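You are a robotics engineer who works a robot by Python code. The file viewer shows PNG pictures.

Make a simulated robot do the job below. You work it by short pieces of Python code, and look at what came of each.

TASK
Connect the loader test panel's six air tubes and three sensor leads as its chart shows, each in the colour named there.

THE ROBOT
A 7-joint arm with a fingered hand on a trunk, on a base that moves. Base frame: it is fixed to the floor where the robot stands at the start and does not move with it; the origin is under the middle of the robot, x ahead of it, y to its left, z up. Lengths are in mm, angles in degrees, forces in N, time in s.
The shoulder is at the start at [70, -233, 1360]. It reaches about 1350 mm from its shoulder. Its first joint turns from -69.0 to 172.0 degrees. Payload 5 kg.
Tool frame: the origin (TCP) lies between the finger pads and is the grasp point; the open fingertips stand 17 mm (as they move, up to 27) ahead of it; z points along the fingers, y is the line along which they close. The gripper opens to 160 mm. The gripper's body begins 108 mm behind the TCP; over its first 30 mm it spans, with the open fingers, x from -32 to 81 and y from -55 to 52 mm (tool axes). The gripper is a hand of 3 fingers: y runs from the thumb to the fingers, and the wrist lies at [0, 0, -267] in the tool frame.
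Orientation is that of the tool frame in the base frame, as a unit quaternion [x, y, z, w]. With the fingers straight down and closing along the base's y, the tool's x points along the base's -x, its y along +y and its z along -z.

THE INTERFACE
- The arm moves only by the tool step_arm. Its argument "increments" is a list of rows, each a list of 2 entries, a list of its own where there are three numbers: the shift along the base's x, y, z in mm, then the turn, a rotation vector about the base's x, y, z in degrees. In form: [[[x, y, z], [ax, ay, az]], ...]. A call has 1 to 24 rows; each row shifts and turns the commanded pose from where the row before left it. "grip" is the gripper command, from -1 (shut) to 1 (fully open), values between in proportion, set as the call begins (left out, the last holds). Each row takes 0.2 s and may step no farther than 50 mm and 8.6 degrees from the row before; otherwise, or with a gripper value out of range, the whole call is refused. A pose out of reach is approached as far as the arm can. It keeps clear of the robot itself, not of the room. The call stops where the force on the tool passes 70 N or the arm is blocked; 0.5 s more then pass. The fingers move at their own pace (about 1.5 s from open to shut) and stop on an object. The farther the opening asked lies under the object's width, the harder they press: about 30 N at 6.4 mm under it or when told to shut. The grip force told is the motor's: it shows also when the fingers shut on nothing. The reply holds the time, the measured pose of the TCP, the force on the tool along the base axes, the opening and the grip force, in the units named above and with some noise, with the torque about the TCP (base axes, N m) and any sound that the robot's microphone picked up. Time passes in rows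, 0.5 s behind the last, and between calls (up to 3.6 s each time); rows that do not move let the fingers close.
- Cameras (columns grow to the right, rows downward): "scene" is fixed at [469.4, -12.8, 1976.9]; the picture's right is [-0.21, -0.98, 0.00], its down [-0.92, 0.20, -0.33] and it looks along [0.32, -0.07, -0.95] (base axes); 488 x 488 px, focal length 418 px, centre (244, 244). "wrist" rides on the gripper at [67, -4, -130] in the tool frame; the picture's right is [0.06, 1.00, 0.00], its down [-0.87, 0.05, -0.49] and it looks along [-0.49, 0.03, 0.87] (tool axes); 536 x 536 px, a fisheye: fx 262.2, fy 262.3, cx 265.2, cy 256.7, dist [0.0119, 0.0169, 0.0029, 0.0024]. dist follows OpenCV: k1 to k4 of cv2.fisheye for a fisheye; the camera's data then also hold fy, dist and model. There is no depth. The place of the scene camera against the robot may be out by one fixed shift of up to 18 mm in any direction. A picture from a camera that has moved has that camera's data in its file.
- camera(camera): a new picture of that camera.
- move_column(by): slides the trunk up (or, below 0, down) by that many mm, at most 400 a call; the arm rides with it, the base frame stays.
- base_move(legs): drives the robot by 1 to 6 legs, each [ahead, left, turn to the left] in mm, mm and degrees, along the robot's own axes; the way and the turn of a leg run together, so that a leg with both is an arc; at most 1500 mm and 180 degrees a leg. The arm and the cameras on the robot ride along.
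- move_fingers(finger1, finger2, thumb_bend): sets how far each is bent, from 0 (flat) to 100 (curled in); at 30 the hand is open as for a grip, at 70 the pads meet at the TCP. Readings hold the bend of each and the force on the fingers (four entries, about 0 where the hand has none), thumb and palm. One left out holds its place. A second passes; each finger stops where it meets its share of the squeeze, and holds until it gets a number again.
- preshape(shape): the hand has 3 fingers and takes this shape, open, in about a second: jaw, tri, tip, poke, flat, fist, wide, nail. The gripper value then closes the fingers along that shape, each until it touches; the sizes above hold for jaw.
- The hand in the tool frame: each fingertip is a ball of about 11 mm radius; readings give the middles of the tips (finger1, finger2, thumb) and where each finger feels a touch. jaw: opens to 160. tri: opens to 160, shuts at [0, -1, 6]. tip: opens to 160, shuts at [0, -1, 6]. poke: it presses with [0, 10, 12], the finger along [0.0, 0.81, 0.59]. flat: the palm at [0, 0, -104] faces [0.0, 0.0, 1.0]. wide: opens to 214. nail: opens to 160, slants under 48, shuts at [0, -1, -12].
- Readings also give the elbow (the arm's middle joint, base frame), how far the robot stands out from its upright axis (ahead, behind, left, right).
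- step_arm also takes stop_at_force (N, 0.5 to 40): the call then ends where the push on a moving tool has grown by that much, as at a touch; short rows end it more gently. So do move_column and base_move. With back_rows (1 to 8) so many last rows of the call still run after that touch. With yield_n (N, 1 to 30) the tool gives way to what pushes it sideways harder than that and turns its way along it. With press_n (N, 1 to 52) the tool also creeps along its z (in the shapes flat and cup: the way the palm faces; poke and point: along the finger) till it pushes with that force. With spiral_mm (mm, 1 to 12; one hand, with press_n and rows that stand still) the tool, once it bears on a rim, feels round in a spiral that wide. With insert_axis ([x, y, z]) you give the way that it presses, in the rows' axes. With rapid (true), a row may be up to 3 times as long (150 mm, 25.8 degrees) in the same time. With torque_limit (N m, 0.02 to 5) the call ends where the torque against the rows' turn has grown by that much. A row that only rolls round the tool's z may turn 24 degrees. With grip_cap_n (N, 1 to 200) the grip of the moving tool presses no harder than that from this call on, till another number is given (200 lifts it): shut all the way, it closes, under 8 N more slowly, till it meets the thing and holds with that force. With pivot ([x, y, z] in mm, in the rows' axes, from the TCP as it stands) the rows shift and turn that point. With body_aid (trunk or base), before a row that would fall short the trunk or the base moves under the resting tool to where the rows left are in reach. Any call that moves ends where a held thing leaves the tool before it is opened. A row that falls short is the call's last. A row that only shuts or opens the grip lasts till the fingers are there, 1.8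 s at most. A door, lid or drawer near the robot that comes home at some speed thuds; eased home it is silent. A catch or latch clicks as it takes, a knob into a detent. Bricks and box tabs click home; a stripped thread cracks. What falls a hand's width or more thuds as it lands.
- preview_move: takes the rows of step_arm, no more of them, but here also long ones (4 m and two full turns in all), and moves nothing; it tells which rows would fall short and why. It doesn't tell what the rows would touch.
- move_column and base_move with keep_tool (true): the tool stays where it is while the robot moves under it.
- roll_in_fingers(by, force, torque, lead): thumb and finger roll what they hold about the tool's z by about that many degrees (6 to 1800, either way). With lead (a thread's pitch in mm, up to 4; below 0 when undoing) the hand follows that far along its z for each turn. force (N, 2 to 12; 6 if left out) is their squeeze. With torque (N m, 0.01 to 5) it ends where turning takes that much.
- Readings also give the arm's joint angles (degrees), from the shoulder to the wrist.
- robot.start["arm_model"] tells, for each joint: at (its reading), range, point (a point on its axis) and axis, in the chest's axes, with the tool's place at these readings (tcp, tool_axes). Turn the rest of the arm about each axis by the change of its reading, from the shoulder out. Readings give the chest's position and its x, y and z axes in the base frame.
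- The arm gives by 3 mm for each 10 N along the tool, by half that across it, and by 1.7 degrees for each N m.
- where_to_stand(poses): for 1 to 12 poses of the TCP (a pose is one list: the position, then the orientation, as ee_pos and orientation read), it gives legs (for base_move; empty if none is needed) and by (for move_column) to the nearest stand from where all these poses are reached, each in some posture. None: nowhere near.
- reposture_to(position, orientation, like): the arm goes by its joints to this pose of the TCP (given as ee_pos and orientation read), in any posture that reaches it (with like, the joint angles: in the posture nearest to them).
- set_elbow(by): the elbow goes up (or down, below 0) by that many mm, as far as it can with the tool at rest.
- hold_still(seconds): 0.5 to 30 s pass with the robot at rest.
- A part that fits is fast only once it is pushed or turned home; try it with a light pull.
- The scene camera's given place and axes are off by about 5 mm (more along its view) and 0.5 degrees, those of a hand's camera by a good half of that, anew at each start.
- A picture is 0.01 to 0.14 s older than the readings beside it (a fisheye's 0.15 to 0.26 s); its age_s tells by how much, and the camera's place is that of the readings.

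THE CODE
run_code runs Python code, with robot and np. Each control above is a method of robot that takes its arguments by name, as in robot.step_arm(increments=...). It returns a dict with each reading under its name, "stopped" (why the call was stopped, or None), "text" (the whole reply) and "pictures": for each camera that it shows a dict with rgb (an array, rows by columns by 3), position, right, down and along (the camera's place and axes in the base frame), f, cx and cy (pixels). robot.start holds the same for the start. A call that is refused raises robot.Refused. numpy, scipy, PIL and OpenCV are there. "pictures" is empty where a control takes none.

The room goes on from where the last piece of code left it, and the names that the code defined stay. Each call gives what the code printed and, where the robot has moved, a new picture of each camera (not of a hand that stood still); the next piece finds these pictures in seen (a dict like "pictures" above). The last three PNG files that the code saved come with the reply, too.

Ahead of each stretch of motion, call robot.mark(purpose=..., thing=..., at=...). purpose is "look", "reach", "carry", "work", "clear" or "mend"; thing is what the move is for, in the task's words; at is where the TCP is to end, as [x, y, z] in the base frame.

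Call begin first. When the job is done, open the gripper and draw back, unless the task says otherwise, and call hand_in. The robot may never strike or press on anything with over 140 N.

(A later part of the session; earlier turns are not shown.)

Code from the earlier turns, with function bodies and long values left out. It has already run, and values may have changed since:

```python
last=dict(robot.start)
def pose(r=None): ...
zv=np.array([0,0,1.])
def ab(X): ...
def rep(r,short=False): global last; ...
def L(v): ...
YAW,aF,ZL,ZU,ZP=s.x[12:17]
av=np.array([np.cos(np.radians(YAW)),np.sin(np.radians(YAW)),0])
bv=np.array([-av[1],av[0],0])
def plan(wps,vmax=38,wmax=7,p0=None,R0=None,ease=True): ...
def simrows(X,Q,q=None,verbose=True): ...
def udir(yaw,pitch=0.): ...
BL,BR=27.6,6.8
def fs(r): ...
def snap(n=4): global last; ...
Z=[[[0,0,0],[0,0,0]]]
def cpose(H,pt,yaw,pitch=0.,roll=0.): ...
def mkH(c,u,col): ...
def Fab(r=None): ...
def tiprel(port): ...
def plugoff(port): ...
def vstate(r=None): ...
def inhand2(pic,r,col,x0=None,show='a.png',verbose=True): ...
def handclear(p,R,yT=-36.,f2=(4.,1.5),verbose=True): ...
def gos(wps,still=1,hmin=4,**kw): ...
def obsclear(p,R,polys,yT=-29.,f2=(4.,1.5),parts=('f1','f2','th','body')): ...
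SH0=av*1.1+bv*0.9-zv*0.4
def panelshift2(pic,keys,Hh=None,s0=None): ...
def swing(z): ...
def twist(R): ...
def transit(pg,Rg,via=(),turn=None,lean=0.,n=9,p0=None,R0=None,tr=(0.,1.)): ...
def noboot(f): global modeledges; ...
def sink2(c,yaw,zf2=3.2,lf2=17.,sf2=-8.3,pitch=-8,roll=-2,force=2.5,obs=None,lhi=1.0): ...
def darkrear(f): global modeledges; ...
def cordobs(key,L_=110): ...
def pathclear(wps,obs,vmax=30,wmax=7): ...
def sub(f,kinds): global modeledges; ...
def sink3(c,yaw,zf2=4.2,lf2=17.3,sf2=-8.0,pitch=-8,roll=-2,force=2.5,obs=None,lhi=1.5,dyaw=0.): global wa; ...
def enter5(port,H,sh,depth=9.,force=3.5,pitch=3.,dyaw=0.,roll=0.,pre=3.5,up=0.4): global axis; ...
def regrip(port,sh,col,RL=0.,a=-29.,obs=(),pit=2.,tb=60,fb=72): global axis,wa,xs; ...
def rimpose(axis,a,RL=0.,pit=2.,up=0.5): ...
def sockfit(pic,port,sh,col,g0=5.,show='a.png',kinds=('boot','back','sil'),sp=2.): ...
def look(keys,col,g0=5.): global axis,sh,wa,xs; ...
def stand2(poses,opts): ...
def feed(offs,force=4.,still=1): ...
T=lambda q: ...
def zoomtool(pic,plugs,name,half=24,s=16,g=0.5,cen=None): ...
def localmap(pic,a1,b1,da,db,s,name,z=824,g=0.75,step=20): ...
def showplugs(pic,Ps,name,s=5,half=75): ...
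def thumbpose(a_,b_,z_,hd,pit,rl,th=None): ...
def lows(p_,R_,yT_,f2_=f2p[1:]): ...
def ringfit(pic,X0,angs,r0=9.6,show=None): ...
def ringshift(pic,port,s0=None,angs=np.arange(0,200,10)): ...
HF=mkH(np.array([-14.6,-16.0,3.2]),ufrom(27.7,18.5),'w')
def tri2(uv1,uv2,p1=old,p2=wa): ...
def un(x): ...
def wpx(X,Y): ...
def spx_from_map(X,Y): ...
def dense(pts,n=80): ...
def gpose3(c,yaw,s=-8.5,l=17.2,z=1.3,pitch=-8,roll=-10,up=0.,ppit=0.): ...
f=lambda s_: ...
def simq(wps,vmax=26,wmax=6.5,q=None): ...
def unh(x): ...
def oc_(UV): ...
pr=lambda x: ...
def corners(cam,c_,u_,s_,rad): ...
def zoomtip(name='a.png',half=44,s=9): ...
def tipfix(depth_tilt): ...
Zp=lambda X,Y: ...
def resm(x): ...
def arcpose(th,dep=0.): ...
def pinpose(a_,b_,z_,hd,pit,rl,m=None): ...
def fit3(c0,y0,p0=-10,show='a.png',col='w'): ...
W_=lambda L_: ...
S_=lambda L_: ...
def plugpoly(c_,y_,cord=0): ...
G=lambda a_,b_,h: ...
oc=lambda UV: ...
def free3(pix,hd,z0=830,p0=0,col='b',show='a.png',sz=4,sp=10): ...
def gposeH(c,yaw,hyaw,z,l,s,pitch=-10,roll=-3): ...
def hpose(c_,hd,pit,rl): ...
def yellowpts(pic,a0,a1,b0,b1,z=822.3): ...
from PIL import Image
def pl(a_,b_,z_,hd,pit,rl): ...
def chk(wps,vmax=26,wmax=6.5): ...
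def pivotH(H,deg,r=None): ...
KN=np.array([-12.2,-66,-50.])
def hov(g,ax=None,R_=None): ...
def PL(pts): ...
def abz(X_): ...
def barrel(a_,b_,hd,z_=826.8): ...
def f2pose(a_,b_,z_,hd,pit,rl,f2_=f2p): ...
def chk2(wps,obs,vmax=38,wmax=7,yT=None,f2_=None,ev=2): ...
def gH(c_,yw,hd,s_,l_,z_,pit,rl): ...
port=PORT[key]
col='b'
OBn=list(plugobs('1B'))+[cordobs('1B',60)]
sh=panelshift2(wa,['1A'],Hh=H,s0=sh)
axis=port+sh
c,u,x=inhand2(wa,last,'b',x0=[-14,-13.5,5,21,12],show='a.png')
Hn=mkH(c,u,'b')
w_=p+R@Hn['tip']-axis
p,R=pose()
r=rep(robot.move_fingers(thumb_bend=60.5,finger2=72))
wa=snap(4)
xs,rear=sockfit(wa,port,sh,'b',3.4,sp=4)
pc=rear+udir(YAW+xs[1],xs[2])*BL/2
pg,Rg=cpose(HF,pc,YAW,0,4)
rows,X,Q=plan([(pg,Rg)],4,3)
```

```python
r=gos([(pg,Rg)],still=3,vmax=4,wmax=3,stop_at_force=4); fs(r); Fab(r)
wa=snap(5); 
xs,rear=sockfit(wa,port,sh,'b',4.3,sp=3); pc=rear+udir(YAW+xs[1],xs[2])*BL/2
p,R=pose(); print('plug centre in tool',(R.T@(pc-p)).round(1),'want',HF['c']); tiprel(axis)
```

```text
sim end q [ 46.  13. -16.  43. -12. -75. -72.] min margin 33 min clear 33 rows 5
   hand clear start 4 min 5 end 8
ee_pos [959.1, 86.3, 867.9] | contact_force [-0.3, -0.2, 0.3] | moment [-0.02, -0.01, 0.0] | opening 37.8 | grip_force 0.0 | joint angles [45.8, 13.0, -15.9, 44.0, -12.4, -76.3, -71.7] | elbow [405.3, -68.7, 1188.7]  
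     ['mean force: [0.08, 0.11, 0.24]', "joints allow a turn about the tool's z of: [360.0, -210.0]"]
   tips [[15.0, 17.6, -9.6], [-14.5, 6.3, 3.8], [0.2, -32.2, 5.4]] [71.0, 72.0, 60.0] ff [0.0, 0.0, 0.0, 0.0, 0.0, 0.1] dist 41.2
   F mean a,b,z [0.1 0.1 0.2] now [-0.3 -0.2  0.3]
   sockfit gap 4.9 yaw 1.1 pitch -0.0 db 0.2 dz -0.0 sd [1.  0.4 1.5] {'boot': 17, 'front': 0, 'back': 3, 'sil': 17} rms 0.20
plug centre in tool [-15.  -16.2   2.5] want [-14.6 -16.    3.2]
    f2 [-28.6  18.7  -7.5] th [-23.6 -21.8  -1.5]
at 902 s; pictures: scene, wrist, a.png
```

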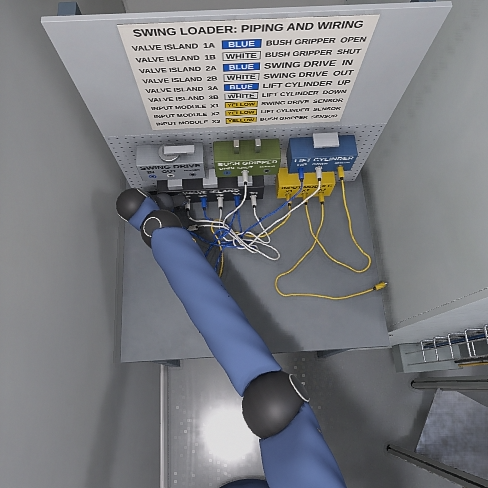

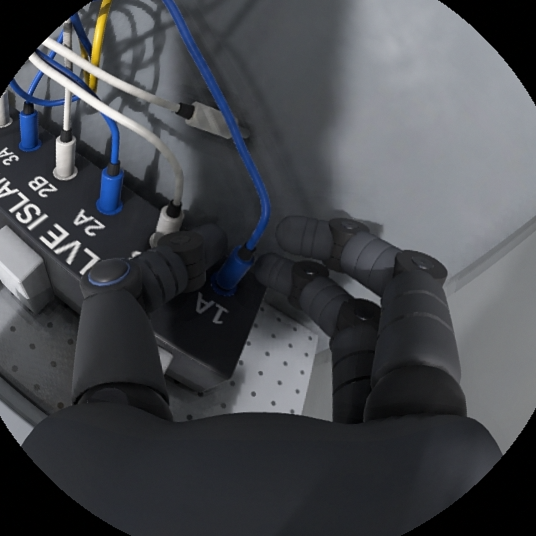

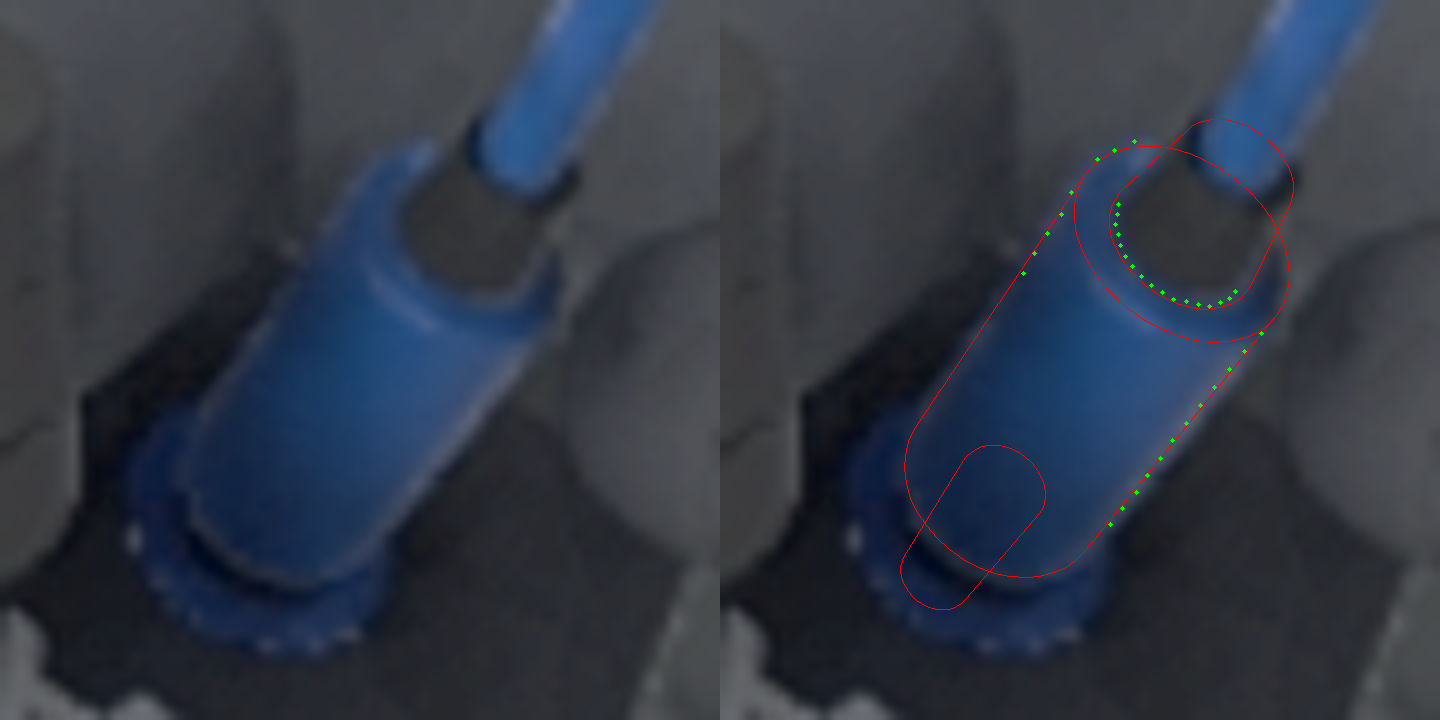

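```python
r=rep(robot.move_fingers(thumb_bend=62.5,finger2=76)); fs(r); Fab(r); vstate()
r=rep(robot.move_fingers(thumb_bend=65.5,finger2=80)); fs(r); Fab(r); vstate()
wa=snap(4); tiprel(axis); o=plugoff(axis)
xs,rear=sockfit(wa,port,sh,'b',4.5,kinds=('boot','back'),sp=4)
```

```text
ee_pos [959.2, 88.0, 867.5] | contact_force [0.0, 2.9, -0.5] | moment [-0.03, -0.01, 0.05] | opening 34.7 | grip_force 5.9 | joint angles [45.8, 13.0, -15.9, 44.0, -12.4, -76.3, -71.7] | elbow [402.6, -73.2, 1189.3]  
     ['mean force: [-0.14, 1.35, 0.06]', 'touch: [-, [-12.4, -10.4, -2.4], [-4.9, -20.9, 1.6]]']
   tips [[15.0, 17.6, -9.6], [-15.1, -3.2, -3.2], [0.0, -27.8, 5.0]] [71.0, 76.0, 62.0] ff [0.0, 7.9, 0.1, 0.0, 4.8, 0.0] dist 30.0
   F mean a,b,z [-0.3  1.3  0.1] now [-0.4  2.9 -0.5]
   dist 30.0  f2 touch offset [ 2.7 -7.2  0.8] 7.7  thumb offset [-4.9  6.9 -3.4]
ee_pos [960.4, 84.9, 867.3] | contact_force [2.2, -2.9, 0.4] | moment [0.02, 0.05, 0.01] | opening 29.6 | grip_force 21.3 | joint angles [45.9, 13.0, -15.9, 43.9, -12.4, -76.2, -71.7] | elbow [405.7, -73.9, 1189.6]  
     ['mean force: [1.08, 0.88, -0.05]', 'touch: [-, [-12.3, -5.3, -3.0], [-3.6, -17.0, 0.7]]']
   tips [[15.0, 17.6, -9.6], [-14.7, 0.9, -4.1], [-0.4, -22.4, 6.6]] [71.0, 76.0, 67.0] ff [0.1, 20.9, 0.0, 0.0, 21.9, 0.1] dist 29.4
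   F mean a,b,z [ 0.9  1.  -0. ] now [ 2.6 -2.5  0.4]
   dist 29.4  f2 touch offset [ 2.4 -6.2  1.1] 6.7  thumb offset [-3.2  5.4 -5.9]
    f2 [-26.9  12.2   1.5] th [-25.4 -16.3  -5. ] touch-f2 [-25.9   5.6   1.7] touch-th [-26.9  -9.3  -0.3]
   touch mid rel. axis [-26.4  -1.9   0.7]
   sockfit gap 3.3 yaw 4.3 pitch 1.4 db -0.1 dz -0.0 sd [1.3 0.6 2. ] {'boot': 12, 'front': 0, 'back': 2, 'sil': 0} rms 0.14
at 905 s; pictures: scene, wrist, a.png
```

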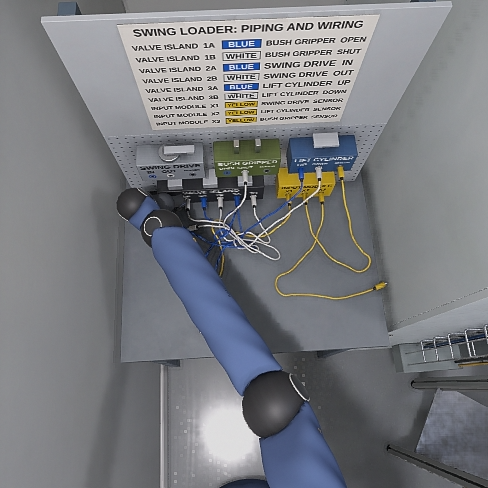

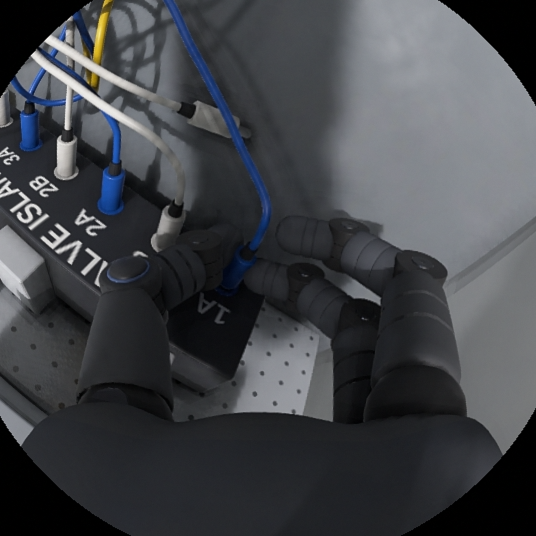

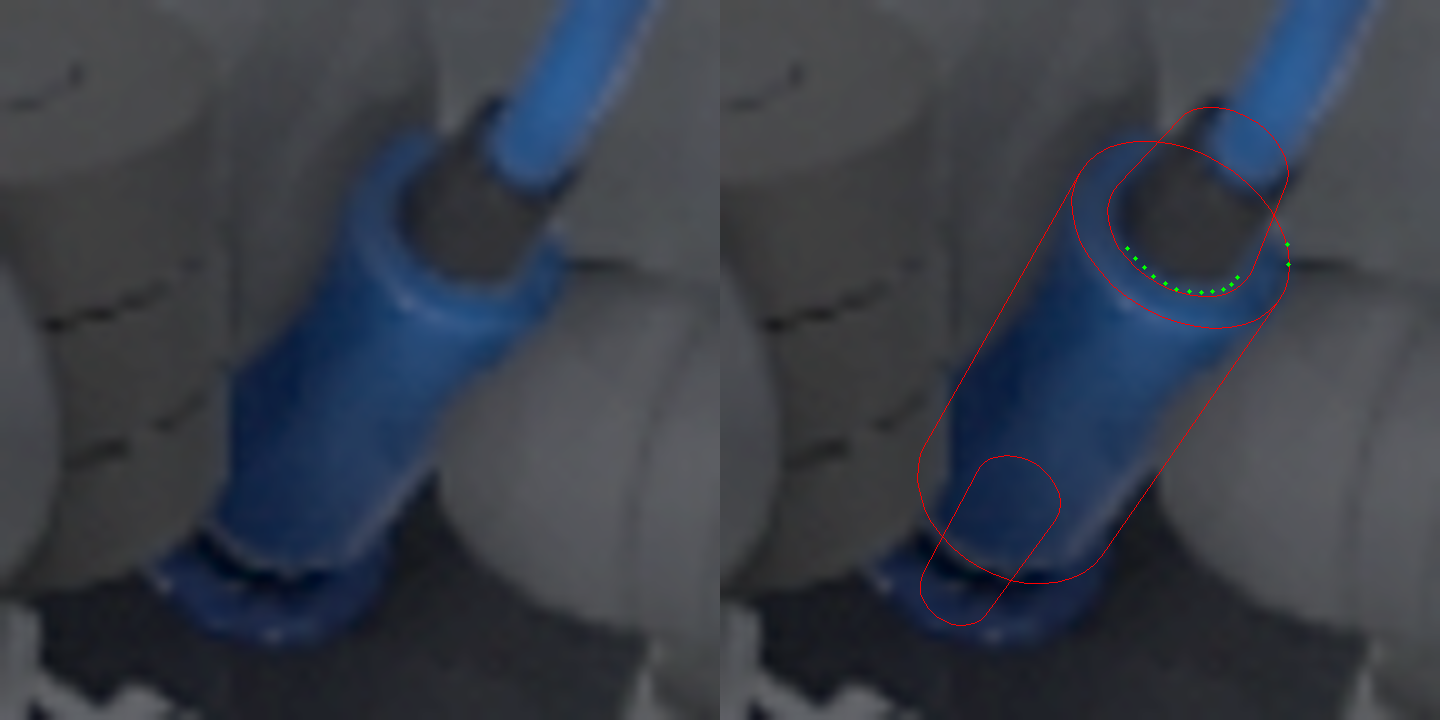

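```python
robot.mark(purpose='work',thing='push blue tube home in VALVE ISLAND 1A',at=L(pose()[0]+av*10))
r=feed([(1.5,0.7,0,0),(3,1.0,0.1,0),(4.5,0.9,0.3,0),(6,0.7,0.5,0),(7.5,0.5,0.7,0),(9,0.3,0.9,0),(10.5,0.1,1.1,0)],force=22,still=2)
wa=snap(3); tiprel(axis); xs,rear=sockfit(wa,port,sh,'b',1.,kinds=('boot','back'),sp=4)
```

```text
hand clear {'f1': 38.8, 'f2': 3.8, 'th': -1.3, 'body': 16.8}
   link 4.7
ee_pos [964.9, 84.8, 865.5] | contact_force [-15.7, 4.1, 0.7] | moment [0.01, -0.1, -0.09] | opening 30.4 | grip_force 19.6 | joint angles [47.0, 12.9, -16.3, 41.6, -12.3, -75.1, -71.8] | elbow [410.6, -69.7, 1195.3]  
     ['mean force: [-16.64, 3.57, -0.06]', 'touch: [-, [-11.8, -8.0, -4.8], [-5.1, -18.1, -0.2]]', "joints allow a turn about the tool's z of: [360.0, -170.0]"]
   tips [[15.0, 17.6, -9.6], [-14.7, -0.8, -7.6], [-0.2, -24.7, 3.9]] [71.0, 77.0, 64.0] ff [0.1, 19.4, 0.0, 0.0, 18.6, 0.0] dist 30.2
   F mean a,b,z [-17.    1.1  -0.1] now [-16.1   1.8   0.7]
   dist 30.2  f2 touch offset [ 2.9 -7.2  2.8] 8.3  thumb offset [-4.9  6.6 -4.1]
    f2 [-22.2  13.8   2.3] th [-20.4 -15.5  -4.9] touch-f2 [-20.6   5.8   1. ] touch-th [-20.4  -6.8  -1.9]
   sockfit gap 3.2 yaw 2.6 pitch -1.7 db -0.0 dz 0.0 sd [1.3 0.6 1.9] {'boot': 13, 'front': 0, 'back': 3, 'sil': 0} rms 0.10
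at 907 s; pictures: scene, wrist, a.png
```

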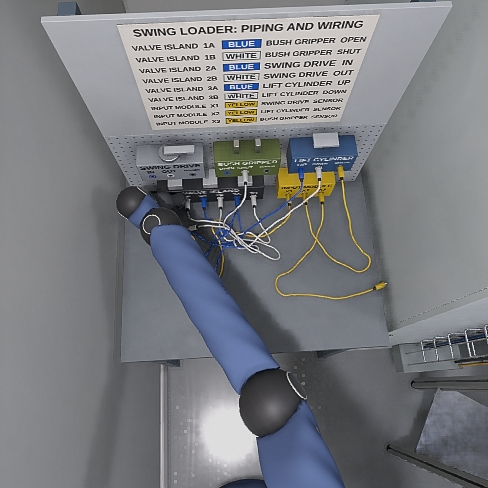

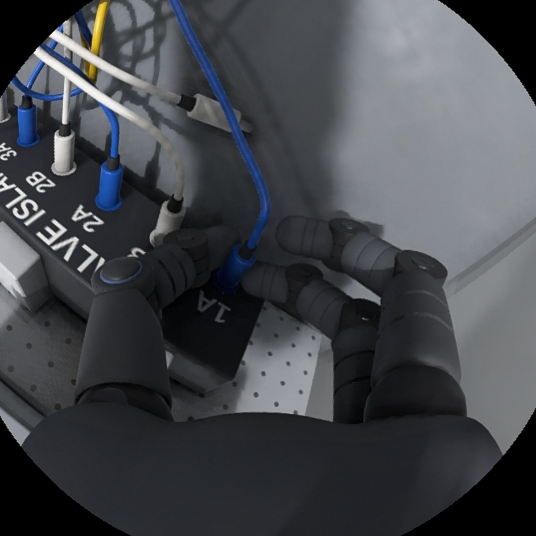

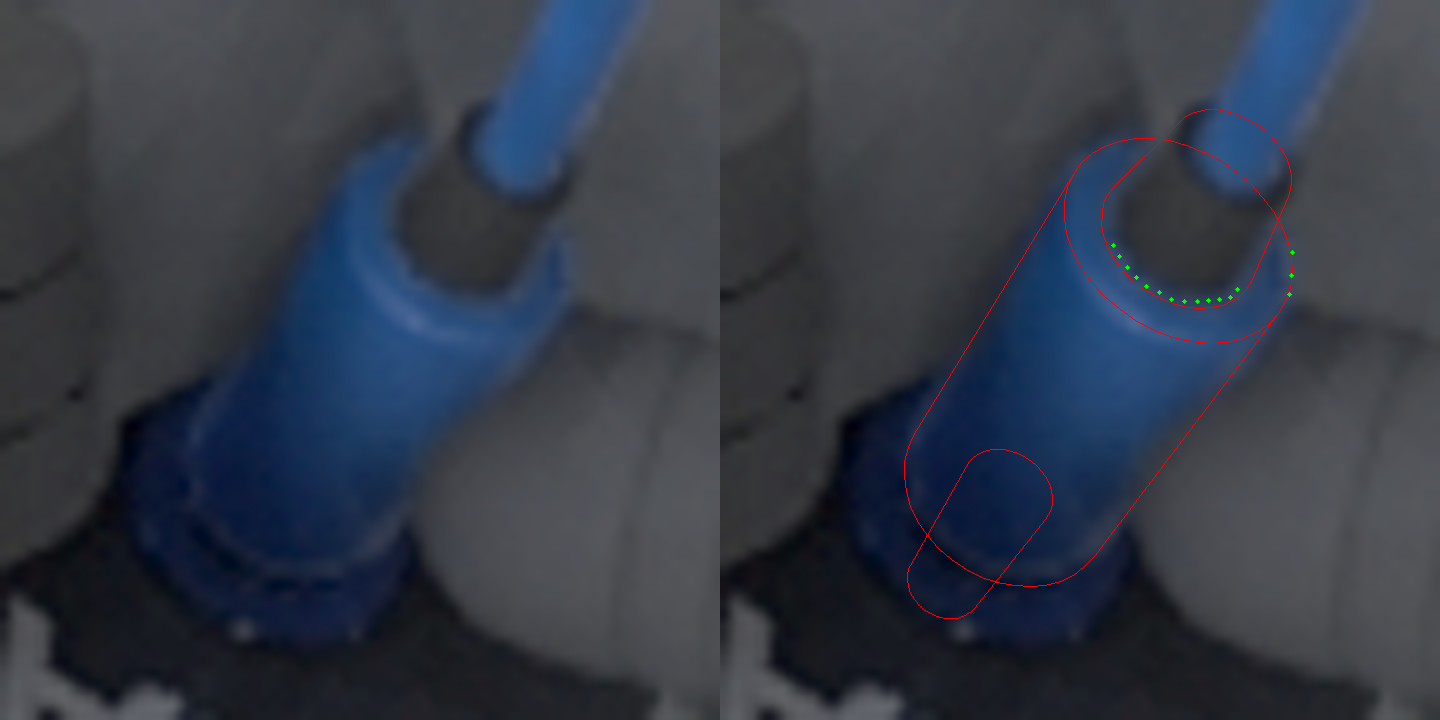

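```python
r=feed([(1,0.1,0.15,0),(2,0.2,0.3,0.2),(3,0.3,0.45,0.4),(3.8,0.3,0.6,0.6)],force=25,still=2)
wa=snap(3); tiprel(axis); xs,rear=sockfit(wa,port,sh,'b',1.,kinds=('boot','back'),sp=4)
```

```text
hand clear {'f1': 40.4, 'f2': 5.7, 'th': 0.4, 'body': 19.8}
   link 6.2
ee_pos [968.8, 84.6, 866.6] | contact_force [-18.4, 2.2, -3.1] | moment [0.01, -0.08, -0.14] | opening 29.8 | grip_force 19.3 | joint angles [47.2, 13.0, -16.9, 41.2, -12.0, -74.4, -71.8] | elbow [412.1, -69.1, 1199.1]  
     ['mean force: [-17.63, 4.1, -2.82]', 'touch: [-, [-12.2, -8.3, -4.8], [-5.4, -17.7, 0.2]]', "joints allow a turn about the tool's z of: [360.0, -170.0]"]
   tips [[15.0, 17.6, -9.6], [-14.7, -0.8, -7.6], [-0.2, -24.7, 3.9]] [71.0, 77.0, 41.0] ff [0.1, 18.5, 0.0, 0.0, 20.1, 0.0] dist 30.2
   F mean a,b,z [-18.    1.5  -2.8] now [-18.5  -0.5  -3.1]
   dist 30.2  f2 touch offset [ 2.5 -7.5  2.8] 8.4  thumb offset [-5.2  7.  -3.7]
    f2 [-19.6  14.2   1.8] th [-17.7 -15.2  -5.3] touch-f2 [-17.6   6.1   0.8] touch-th [-17.6  -6.1  -2.7]
   sockfit gap 3.9 yaw 1.8 pitch -2.5 db -0.1 dz 0.0 sd [1.1 0.6 1.6] {'boot': 13, 'front': 0, 'back': 4, 'sil': 0} rms 0.21
at 908 s; pictures: scene, wrist, a.png
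```

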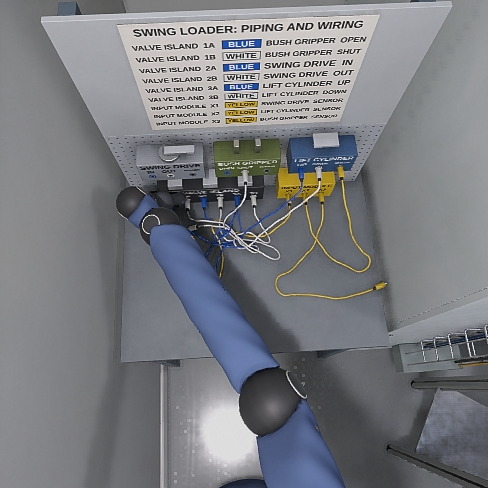

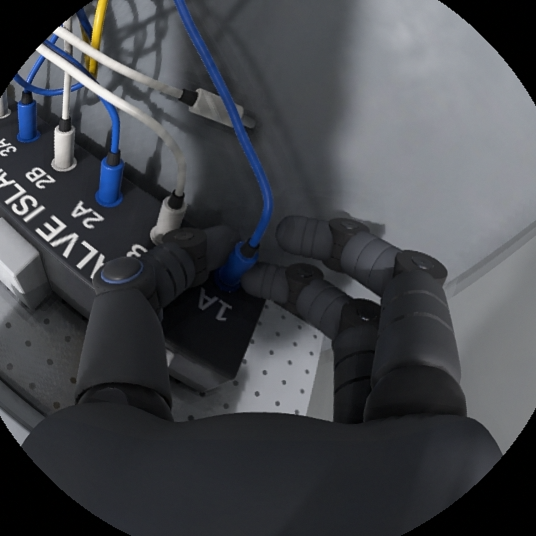

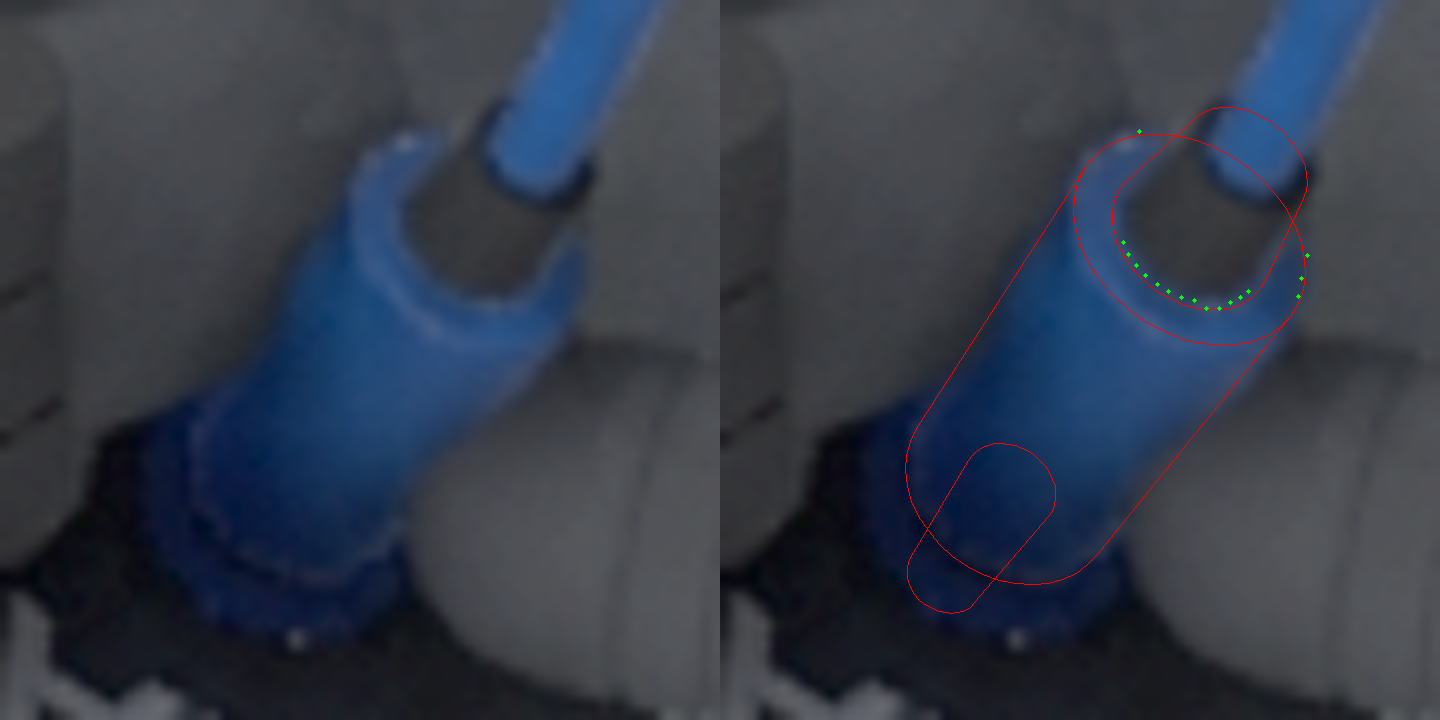

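```python
r=feed([(0.2,0.2,-0.4,0),(0.4,0.4,-0.8,0),(0.8,0.5,-1.1,0.3),(1.2,0.5,-1.2,0.6)],force=25,still=3)
wa=snap(3); tiprel(axis); xs,rear=sockfit(wa,port,sh,'b',2.,kinds=('boot','back'),sp=4)
```

```text
hand clear {'f1': 40.3, 'f2': 5.7, 'th': 0.7, 'body': 21.2}
   link 6.4
ee_pos [970.1, 84.7, 865.6] | contact_force [-17.6, 3.2, -1.3] | moment [0.04, -0.07, -0.15] | opening 29.8 | grip_force 18.8 | joint angles [47.2, 13.0, -17.4, 41.0, -11.4, -73.9, -71.5] | elbow [412.1, -69.1, 1199.1]  
     ['mean force: [-18.32, 2.04, 0.18]', 'touch: [-, [-12.1, -8.1, -4.9], [-4.5, -18.1, -1.0]]', "joints allow a turn about the tool's z of: [360.0, -210.0]"]
   tips [[15.0, 17.6, -9.6], [-14.7, -0.8, -7.6], [-0.2, -24.7, 3.9]] [71.0, 77.0, 41.0] ff [0.0, 18.2, 0.1, 0.0, 19.7, 0.1] dist 30.2
   F mean a,b,z [-18.4  -0.7   0.2] now [-17.9   0.6  -1.3]
   dist 30.2  f2 touch offset [ 2.6 -7.3  2.7] 8.2  thumb offset [-4.3  6.6 -4.9]
    f2 [-17.6  15.2   1.7] th [-15.7 -14.1  -5.4] touch-f2 [-15.8   7.3   0.7] touch-th [-16.6  -5.6  -1.7]
   sockfit gap 2.5 yaw -0.1 pitch -1.4 db -0.0 dz 0.0 sd [0.9 0.6 1.4] {'boot': 17, 'front': 0, 'back': 4, 'sil': 0} rms 0.10
at 910 s; pictures: scene, wrist, a.png
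```

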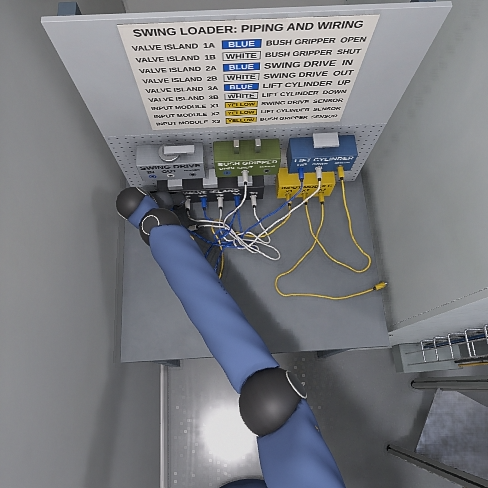

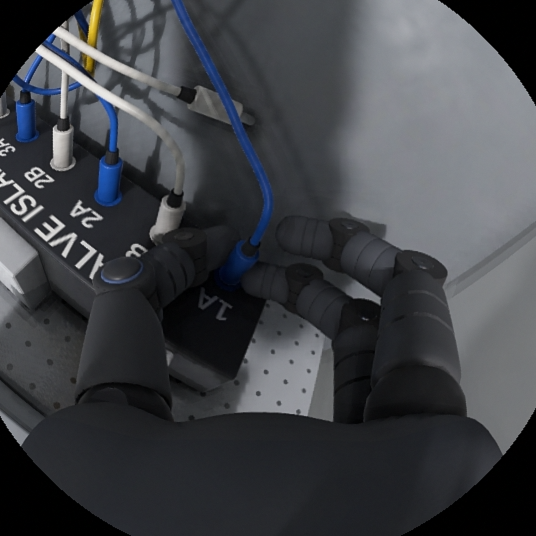

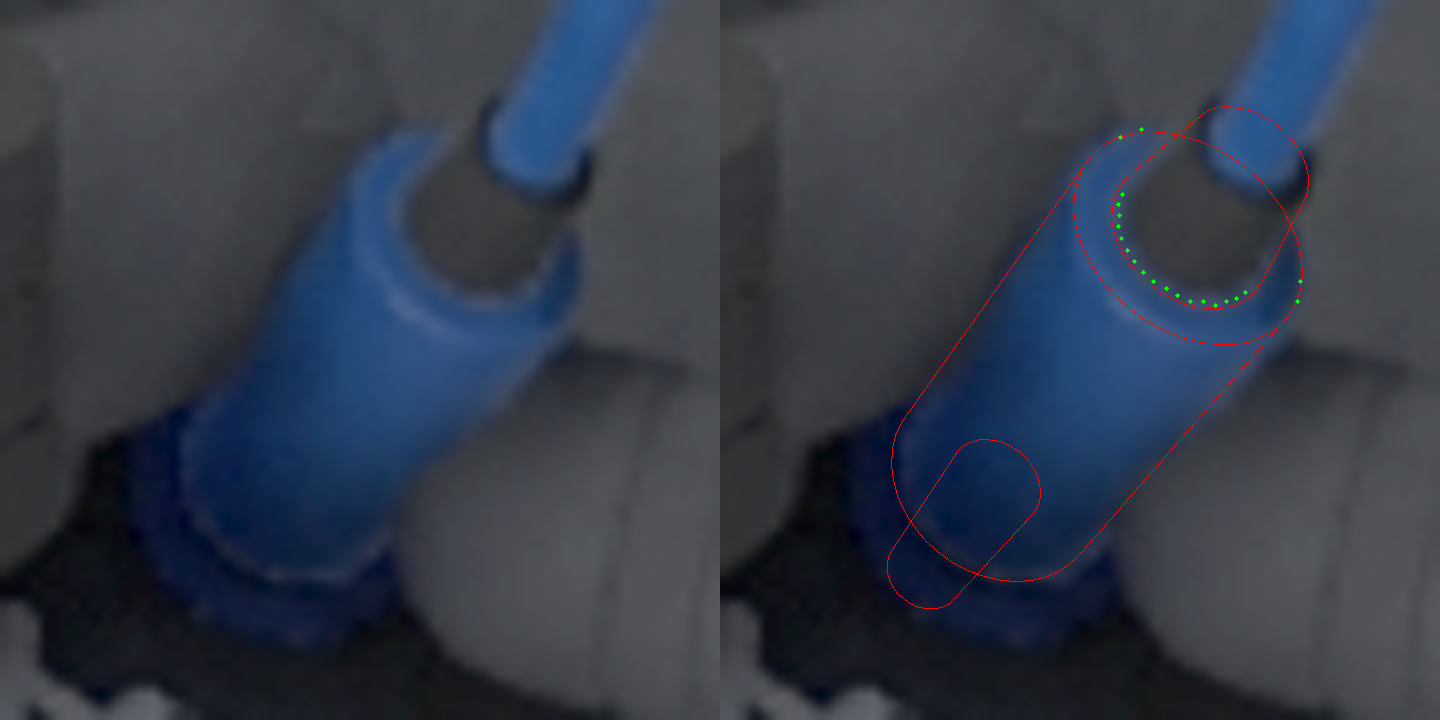

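```python
robot.mark(purpose='mend',thing='blue tube in 1A: tips behind its shoulder',at=L(pose()[0]-av*20))
r=rep(robot.step_arm(increments=[[L(-av*1.6-zv*0.1),[0,0,0]]]*3+Z)); Fab(r)
r=rep(robot.move_fingers(thumb_bend=60.5,finger2=72)); fs(r); Fab(r)
wa=snap(4); tiprel(axis)
xs,rear=sockfit(wa,port,sh,'b',3.4,sp=4)
```

```text
ee_pos [969.9, 86.9, 866.0] | contact_force [-4.7, 2.2, 0.2] | moment [-0.05, -0.04, -0.05] | opening 30.5 | grip_force 16.9 | joint angles [46.8, 13.1, -17.3, 42.0, -11.6, -74.3, -71.4] | elbow [416.0, -70.1, 1193.1]  
     ['touch: [-, [-12.0, -7.2, -5.4], [-4.8, -18.3, -0.9]]', "joints allow a turn about the tool's z of: [360.0, -210.0]"]
   F mean a,b,z [-5.   1.5  0.2] now [-5.   1.5  0.2]
ee_pos [968.8, 84.9, 867.2] | contact_force [-5.3, 1.6, -1.1] | moment [0.05, -0.06, -0.2] | opening 44.7 | grip_force 2.5 | joint angles [46.8, 13.1, -17.2, 42.2, -11.6, -74.5, -71.3] | elbow [416.0, -70.1, 1193.1]  
     ['mean force: [-4.05, 1.5, -1.05]', 'touch: [-, -, [-6.7, -50.9, 4.3]]']
   tips [[15.0, 17.6, -9.6], [-14.8, 8.2, 0.8], [-0.6, -41.5, -2.2]] [71.0, 72.0, 46.0] ff [0.0, 0.0, 0.1, 0.1, 5.1, 0.0] dist 51.8
   F mean a,b,z [-4.2  0.9 -1. ] now [-5.5  0.8 -1.1]
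    f2 [-19.6  22.4  -6.9] th [-11.2 -26.9   6.9] touch-th [  0.1 -32.8   4.8]
   sockfit gap 2.8 yaw 2.1 pitch 2.2 db 0.6 dz -0.0 sd [0.7 0.4 1.2] {'boot': 17, 'front': 0, 'back': 5, 'sil': 22} rms 0.11
at 912 s; pictures: scene, wrist, a.png
```

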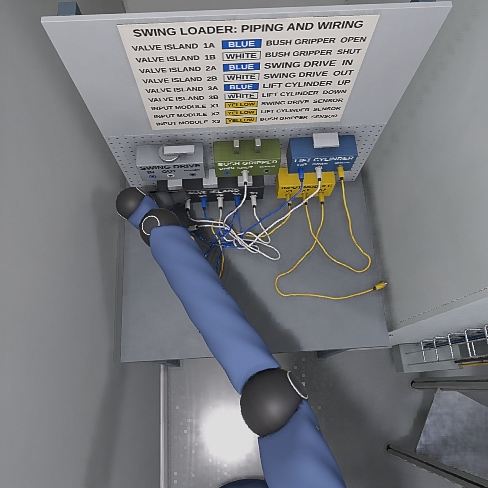

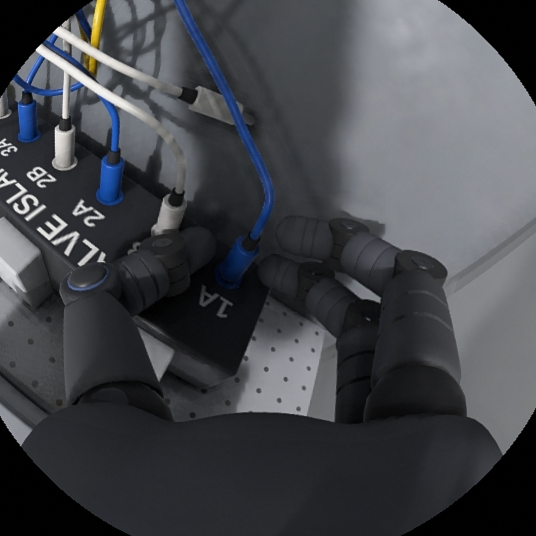

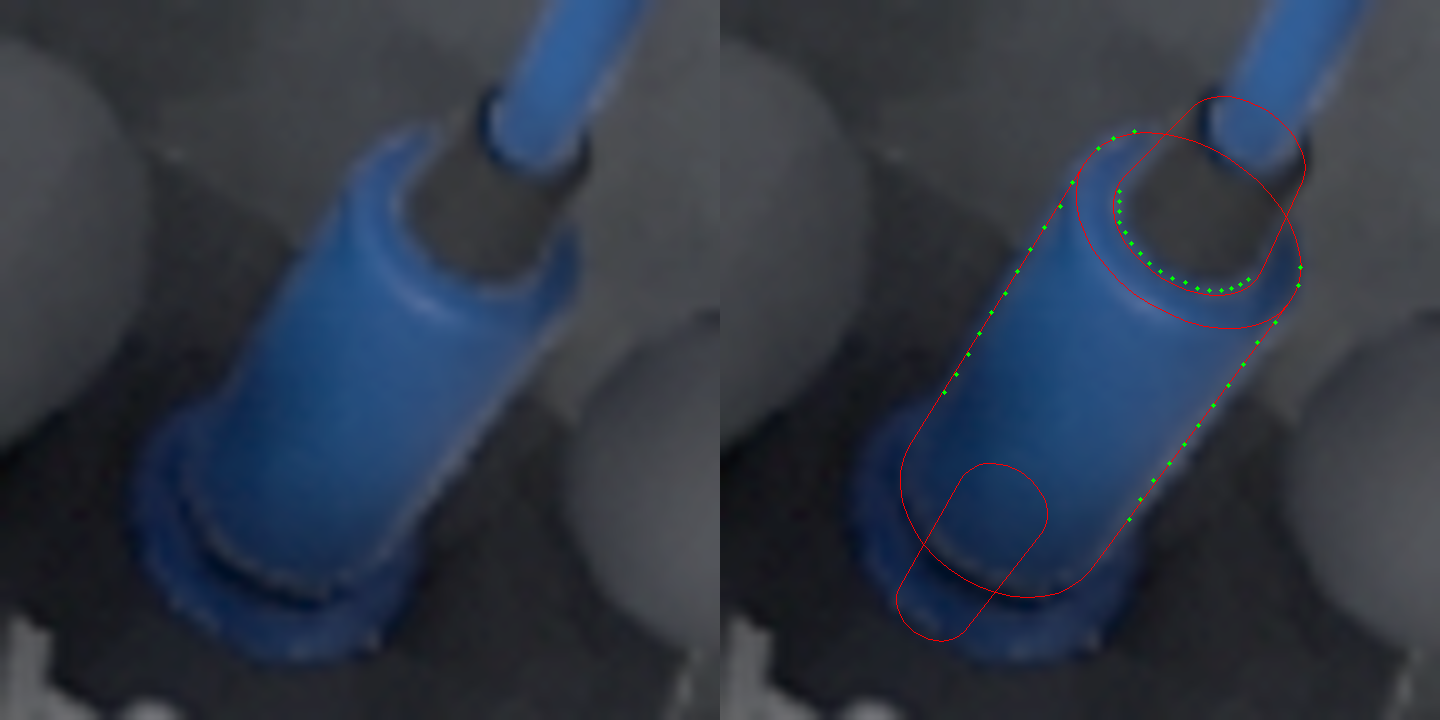

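```python
gap=3.0; pc=axis-av*(gap+BL/2)
pg,Rg=cpose(HF,pc-av*10.5,YAW,0,3); p,R=pose(); print((pg-p).round(1))
r=gos([(pg,Rg)],still=4,vmax=6,wmax=3,hmin=-8); fs(r); Fab(r)
wa=snap(4); tiprel(axis)
xs,rear=sockfit(wa,port,sh,'b',3.0,sp=3); p,R=pose(); print('rear in tool',(R.T@(rear-p)).round(1))
```

```text
[-18.9   1.4   2.5]
sim end q [ 45.  13. -17.  45. -12. -77. -71.] min margin 36 min clear 41 rows 6
   hand clear start -3 min -1 end 14
ee_pos [951.7, 86.4, 871.1] | contact_force [0.4, 0.1, 0.4] | moment [0.0, 0.04, -0.03] | opening 57.8 | grip_force 0.1 | joint angles [44.7, 13.5, -16.7, 46.6, -13.0, -77.5, -71.3] | elbow [399.1, -81.9, 1180.4]  
     ['mean force: [-0.2, -0.13, -0.01]', "joints allow a turn about the tool's z of: [360.0, -210.0]"]
   tips [[15.0, 17.6, -9.6], [-15.4, 5.6, 3.3], [-0.1, -54.9, -10.2]] [71.0, 72.0, 42.0] ff [0.0, 0.1, 0.0, 0.1, 0.0, 0.1] dist 63.8
   F mean a,b,z [-0.2 -0.2 -0. ] now [0.4 0.2 0.4]
    f2 [-33.7  16.2  -4.5] th [-23.8 -40.7  22.7]
   sockfit gap 3.1 yaw 2.4 pitch -0.6 db -0.6 dz 0.0 sd [0.9 0.4 1.3] {'boot': 17, 'front': 0, 'back': 5, 'sil': 25} rms 0.26
rear in tool [ -9.6 -12.5   2.5]
at 914 s; pictures: scene, wrist, a.png
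```

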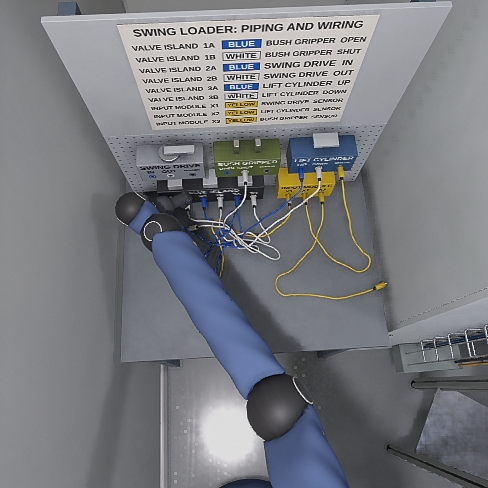

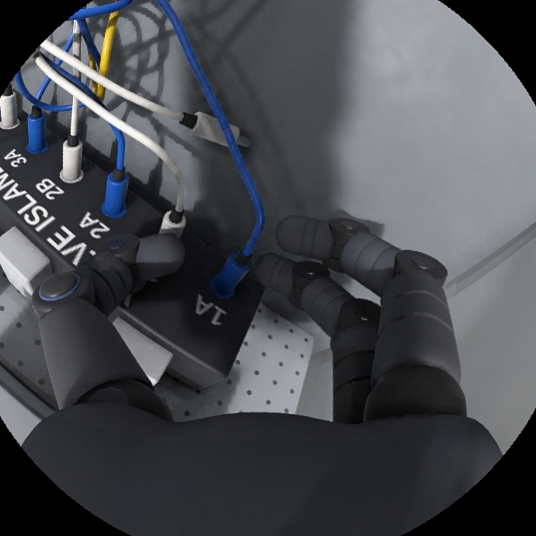

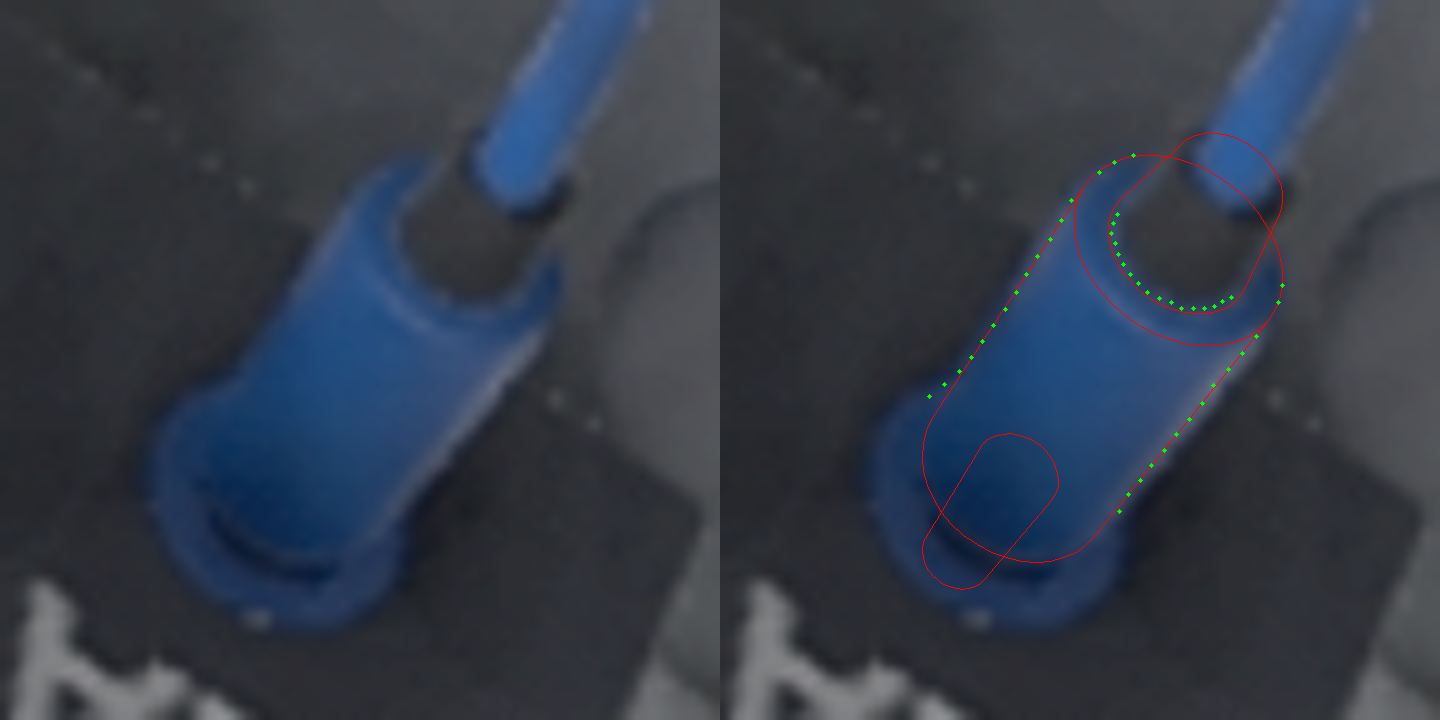

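```python
r=rep(robot.move_fingers(thumb_bend=58)); fs(r); Fab(r); tiprel(axis)
```

```text
ee_pos [951.7, 86.4, 871.2] | contact_force [-1.6, 0.3, 0.1] | moment [-0.02, -0.02, -0.02] | opening 31.4 | grip_force 0.1 | joint angles [44.7, 13.5, -16.7, 46.7, -13.0, -77.5, -71.3] | elbow [399.1, -81.9, 1180.4]  
     ['mean force: [-0.13, -0.19, -0.1]', 'touch: [-, -, [-7.1, -17.6, -0.7]]']
   tips [[15.0, 17.6, -9.6], [-15.4, 5.6, 3.3], [0.0, -27.0, -5.0]] [71.0, 72.0, 57.0] ff [0.0, 0.0, 0.1, 0.1, 0.2, 0.1] dist 37.0
   F mean a,b,z [-0.1 -0.2 -0.1] now [-1.6  0.1  0.1]
    f2 [-35.   16.7  -3.5] th [-36.  -17.4  10.7] touch-th [-32.8  -6.5   5.3]
at 915 s; pictures: scene, wrist
```

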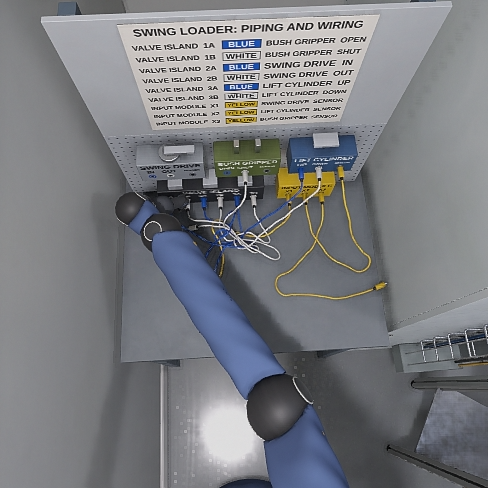

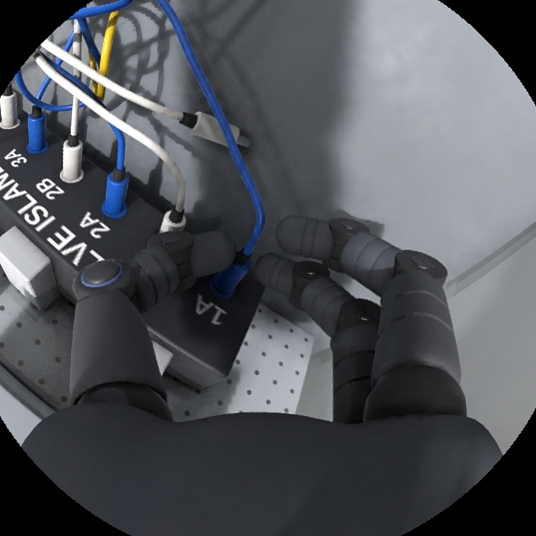

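```python
r=rep(robot.step_arm(increments=[[L(zv*3-av*0.5),[0,0,0]],[L(zv*7-av*2),[0,0,0]],[L(zv*4-av*1.5),[0,0,0]]])); Fab(r)
r=rep(robot.move_fingers(thumb_bend=48)); fs(r); Fab(r); tiprel(axis)
r=rep(robot.hold_still(seconds=1.0)); fs(r); Fab(r); tiprel(axis)
```

```text
ee_pos [947.9, 86.1, 884.8] | contact_force [-0.4, -0.2, -0.6] | moment [0.01, 0.03, -0.01] | opening 43.7 | grip_force 0.1 | joint angles [43.8, 13.7, -15.9, 49.6, -13.7, -79.7, -71.0] | elbow [397.4, -86.2, 1175.3]  
     ["joints allow a turn about the tool's z of: [360.0, -210.0]"]
   F mean a,b,z [-0.4 -0.3 -0.6] now [-0.4 -0.3 -0.6]
ee_pos [947.9, 86.1, 884.6] | contact_force [0.2, 0.2, 0.1] | moment [0.0, 0.0, -0.02] | opening 60.2 | grip_force 0.0 | joint angles [43.8, 13.7, -15.9, 49.6, -13.7, -79.7, -71.0] | elbow [397.4, -86.2, 1175.3]  
     ['mean force: [-0.14, 0.28, 0.04]']
   tips [[15.0, 17.6, -9.6], [-15.4, 5.6, 3.3], [0.0, -55.9, 5.5]] [71.0, 72.0, 48.0] ff [0.0, 0.1, 0.1, 0.1, 0.0, 0.0] dist 63.4
   F mean a,b,z [-0.2  0.3  0. ] now [0.2 0.2 0.1]
    f2 [-38.7  15.9   9.9] th [-23.3 -44.3  22.7]
ee_pos [947.9, 86.1, 884.6] | contact_force [0.1, 0.5, -0.7] | moment [0.01, -0.01, -0.01] | opening 60.2 | grip_force 0.0 | joint angles [43.8, 13.7, -15.9, 49.6, -13.7, -79.7, -71.0] | elbow [397.4, -86.2, 1175.3]  
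     ['mean force: [-0.05, 0.1, -0.13]']
   tips [[15.0, 17.6, -9.6], [-15.4, 5.6, 3.3], [0.0, -55.9, 5.5]] [71.0, 72.0, 48.0] ff [0.1, 0.1, 0.0, 0.0, 0.1, 0.0] dist 63.4
   F mean a,b,z [-0.1  0.1 -0.1] now [ 0.   0.5 -0.7]
    f2 [-38.7  15.9   9.9] th [-23.3 -44.3  22.7]
at 918 s; pictures: scene, wrist
```

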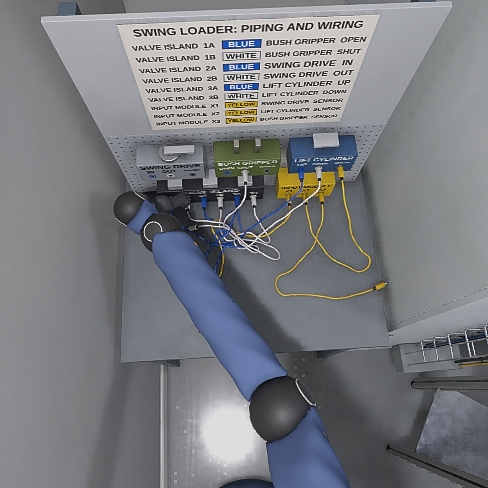

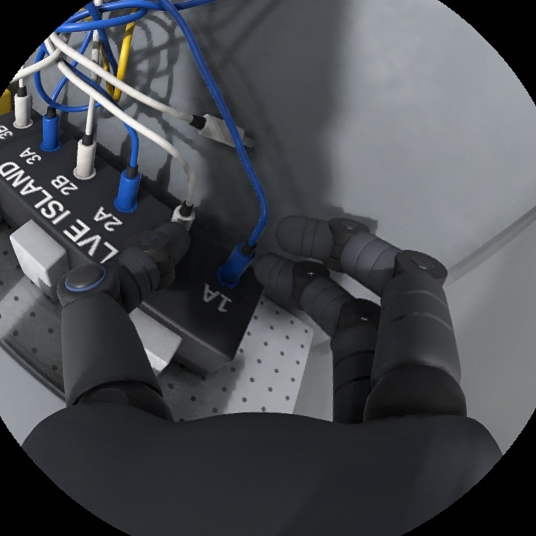

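```python
import inspect
wa=snap(4)
print(last['ee_pos'],last['bend'],last['fingertips'])
sh=panelshift2(wa,['Sin','Sout','SS','Gopen','GS'],s0=SH0) if False else sh
print('sh',sh,'axis',axis, abz(axis))
x,rear=sockfit(wa,port,sh,col,3.)
tiprel(axis)
Image.fromarray(wa['rgb']).resize((1072,1072),Image.LANCZOS).save('b.png')
print(HF)
```

```text
[947.1669266990233, 86.30655301978425, 883.8706105070167] [71.0, 72.0, 48.0] [[15.0, 17.6, -9.6], [-15.4, 5.6, 3.3], [0.0, -55.9, 5.5]]
sh [ 1.06  1.03 -0.78] axis [996.94  75.03 873.12] [975.2 220.4 873.1]
   sockfit gap 4.1 yaw 2.7 pitch 0.4 db -0.4 dz -0.1 sd [0.9 0.4 1.4] {'boot': 17, 'front': 0, 'back': 3, 'sil': 25} rms 0.26
    f2 [-39.5  16.    9.2] th [-24.  -44.2  22. ]
{'c': array([-14.6, -16. ,   3.2]), 'u': array([-0.84, -0.44,  0.32]), 'F': array([[-0.84, -0.51, -0.17],
       [-0.44,  0.83, -0.34],
       [ 0.32, -0.21, -0.93]]), 'tip': array([-37.94, -28.25,  12.02]), 'col': 'w'}
at 918 s; pictures: a.png, b.png
```

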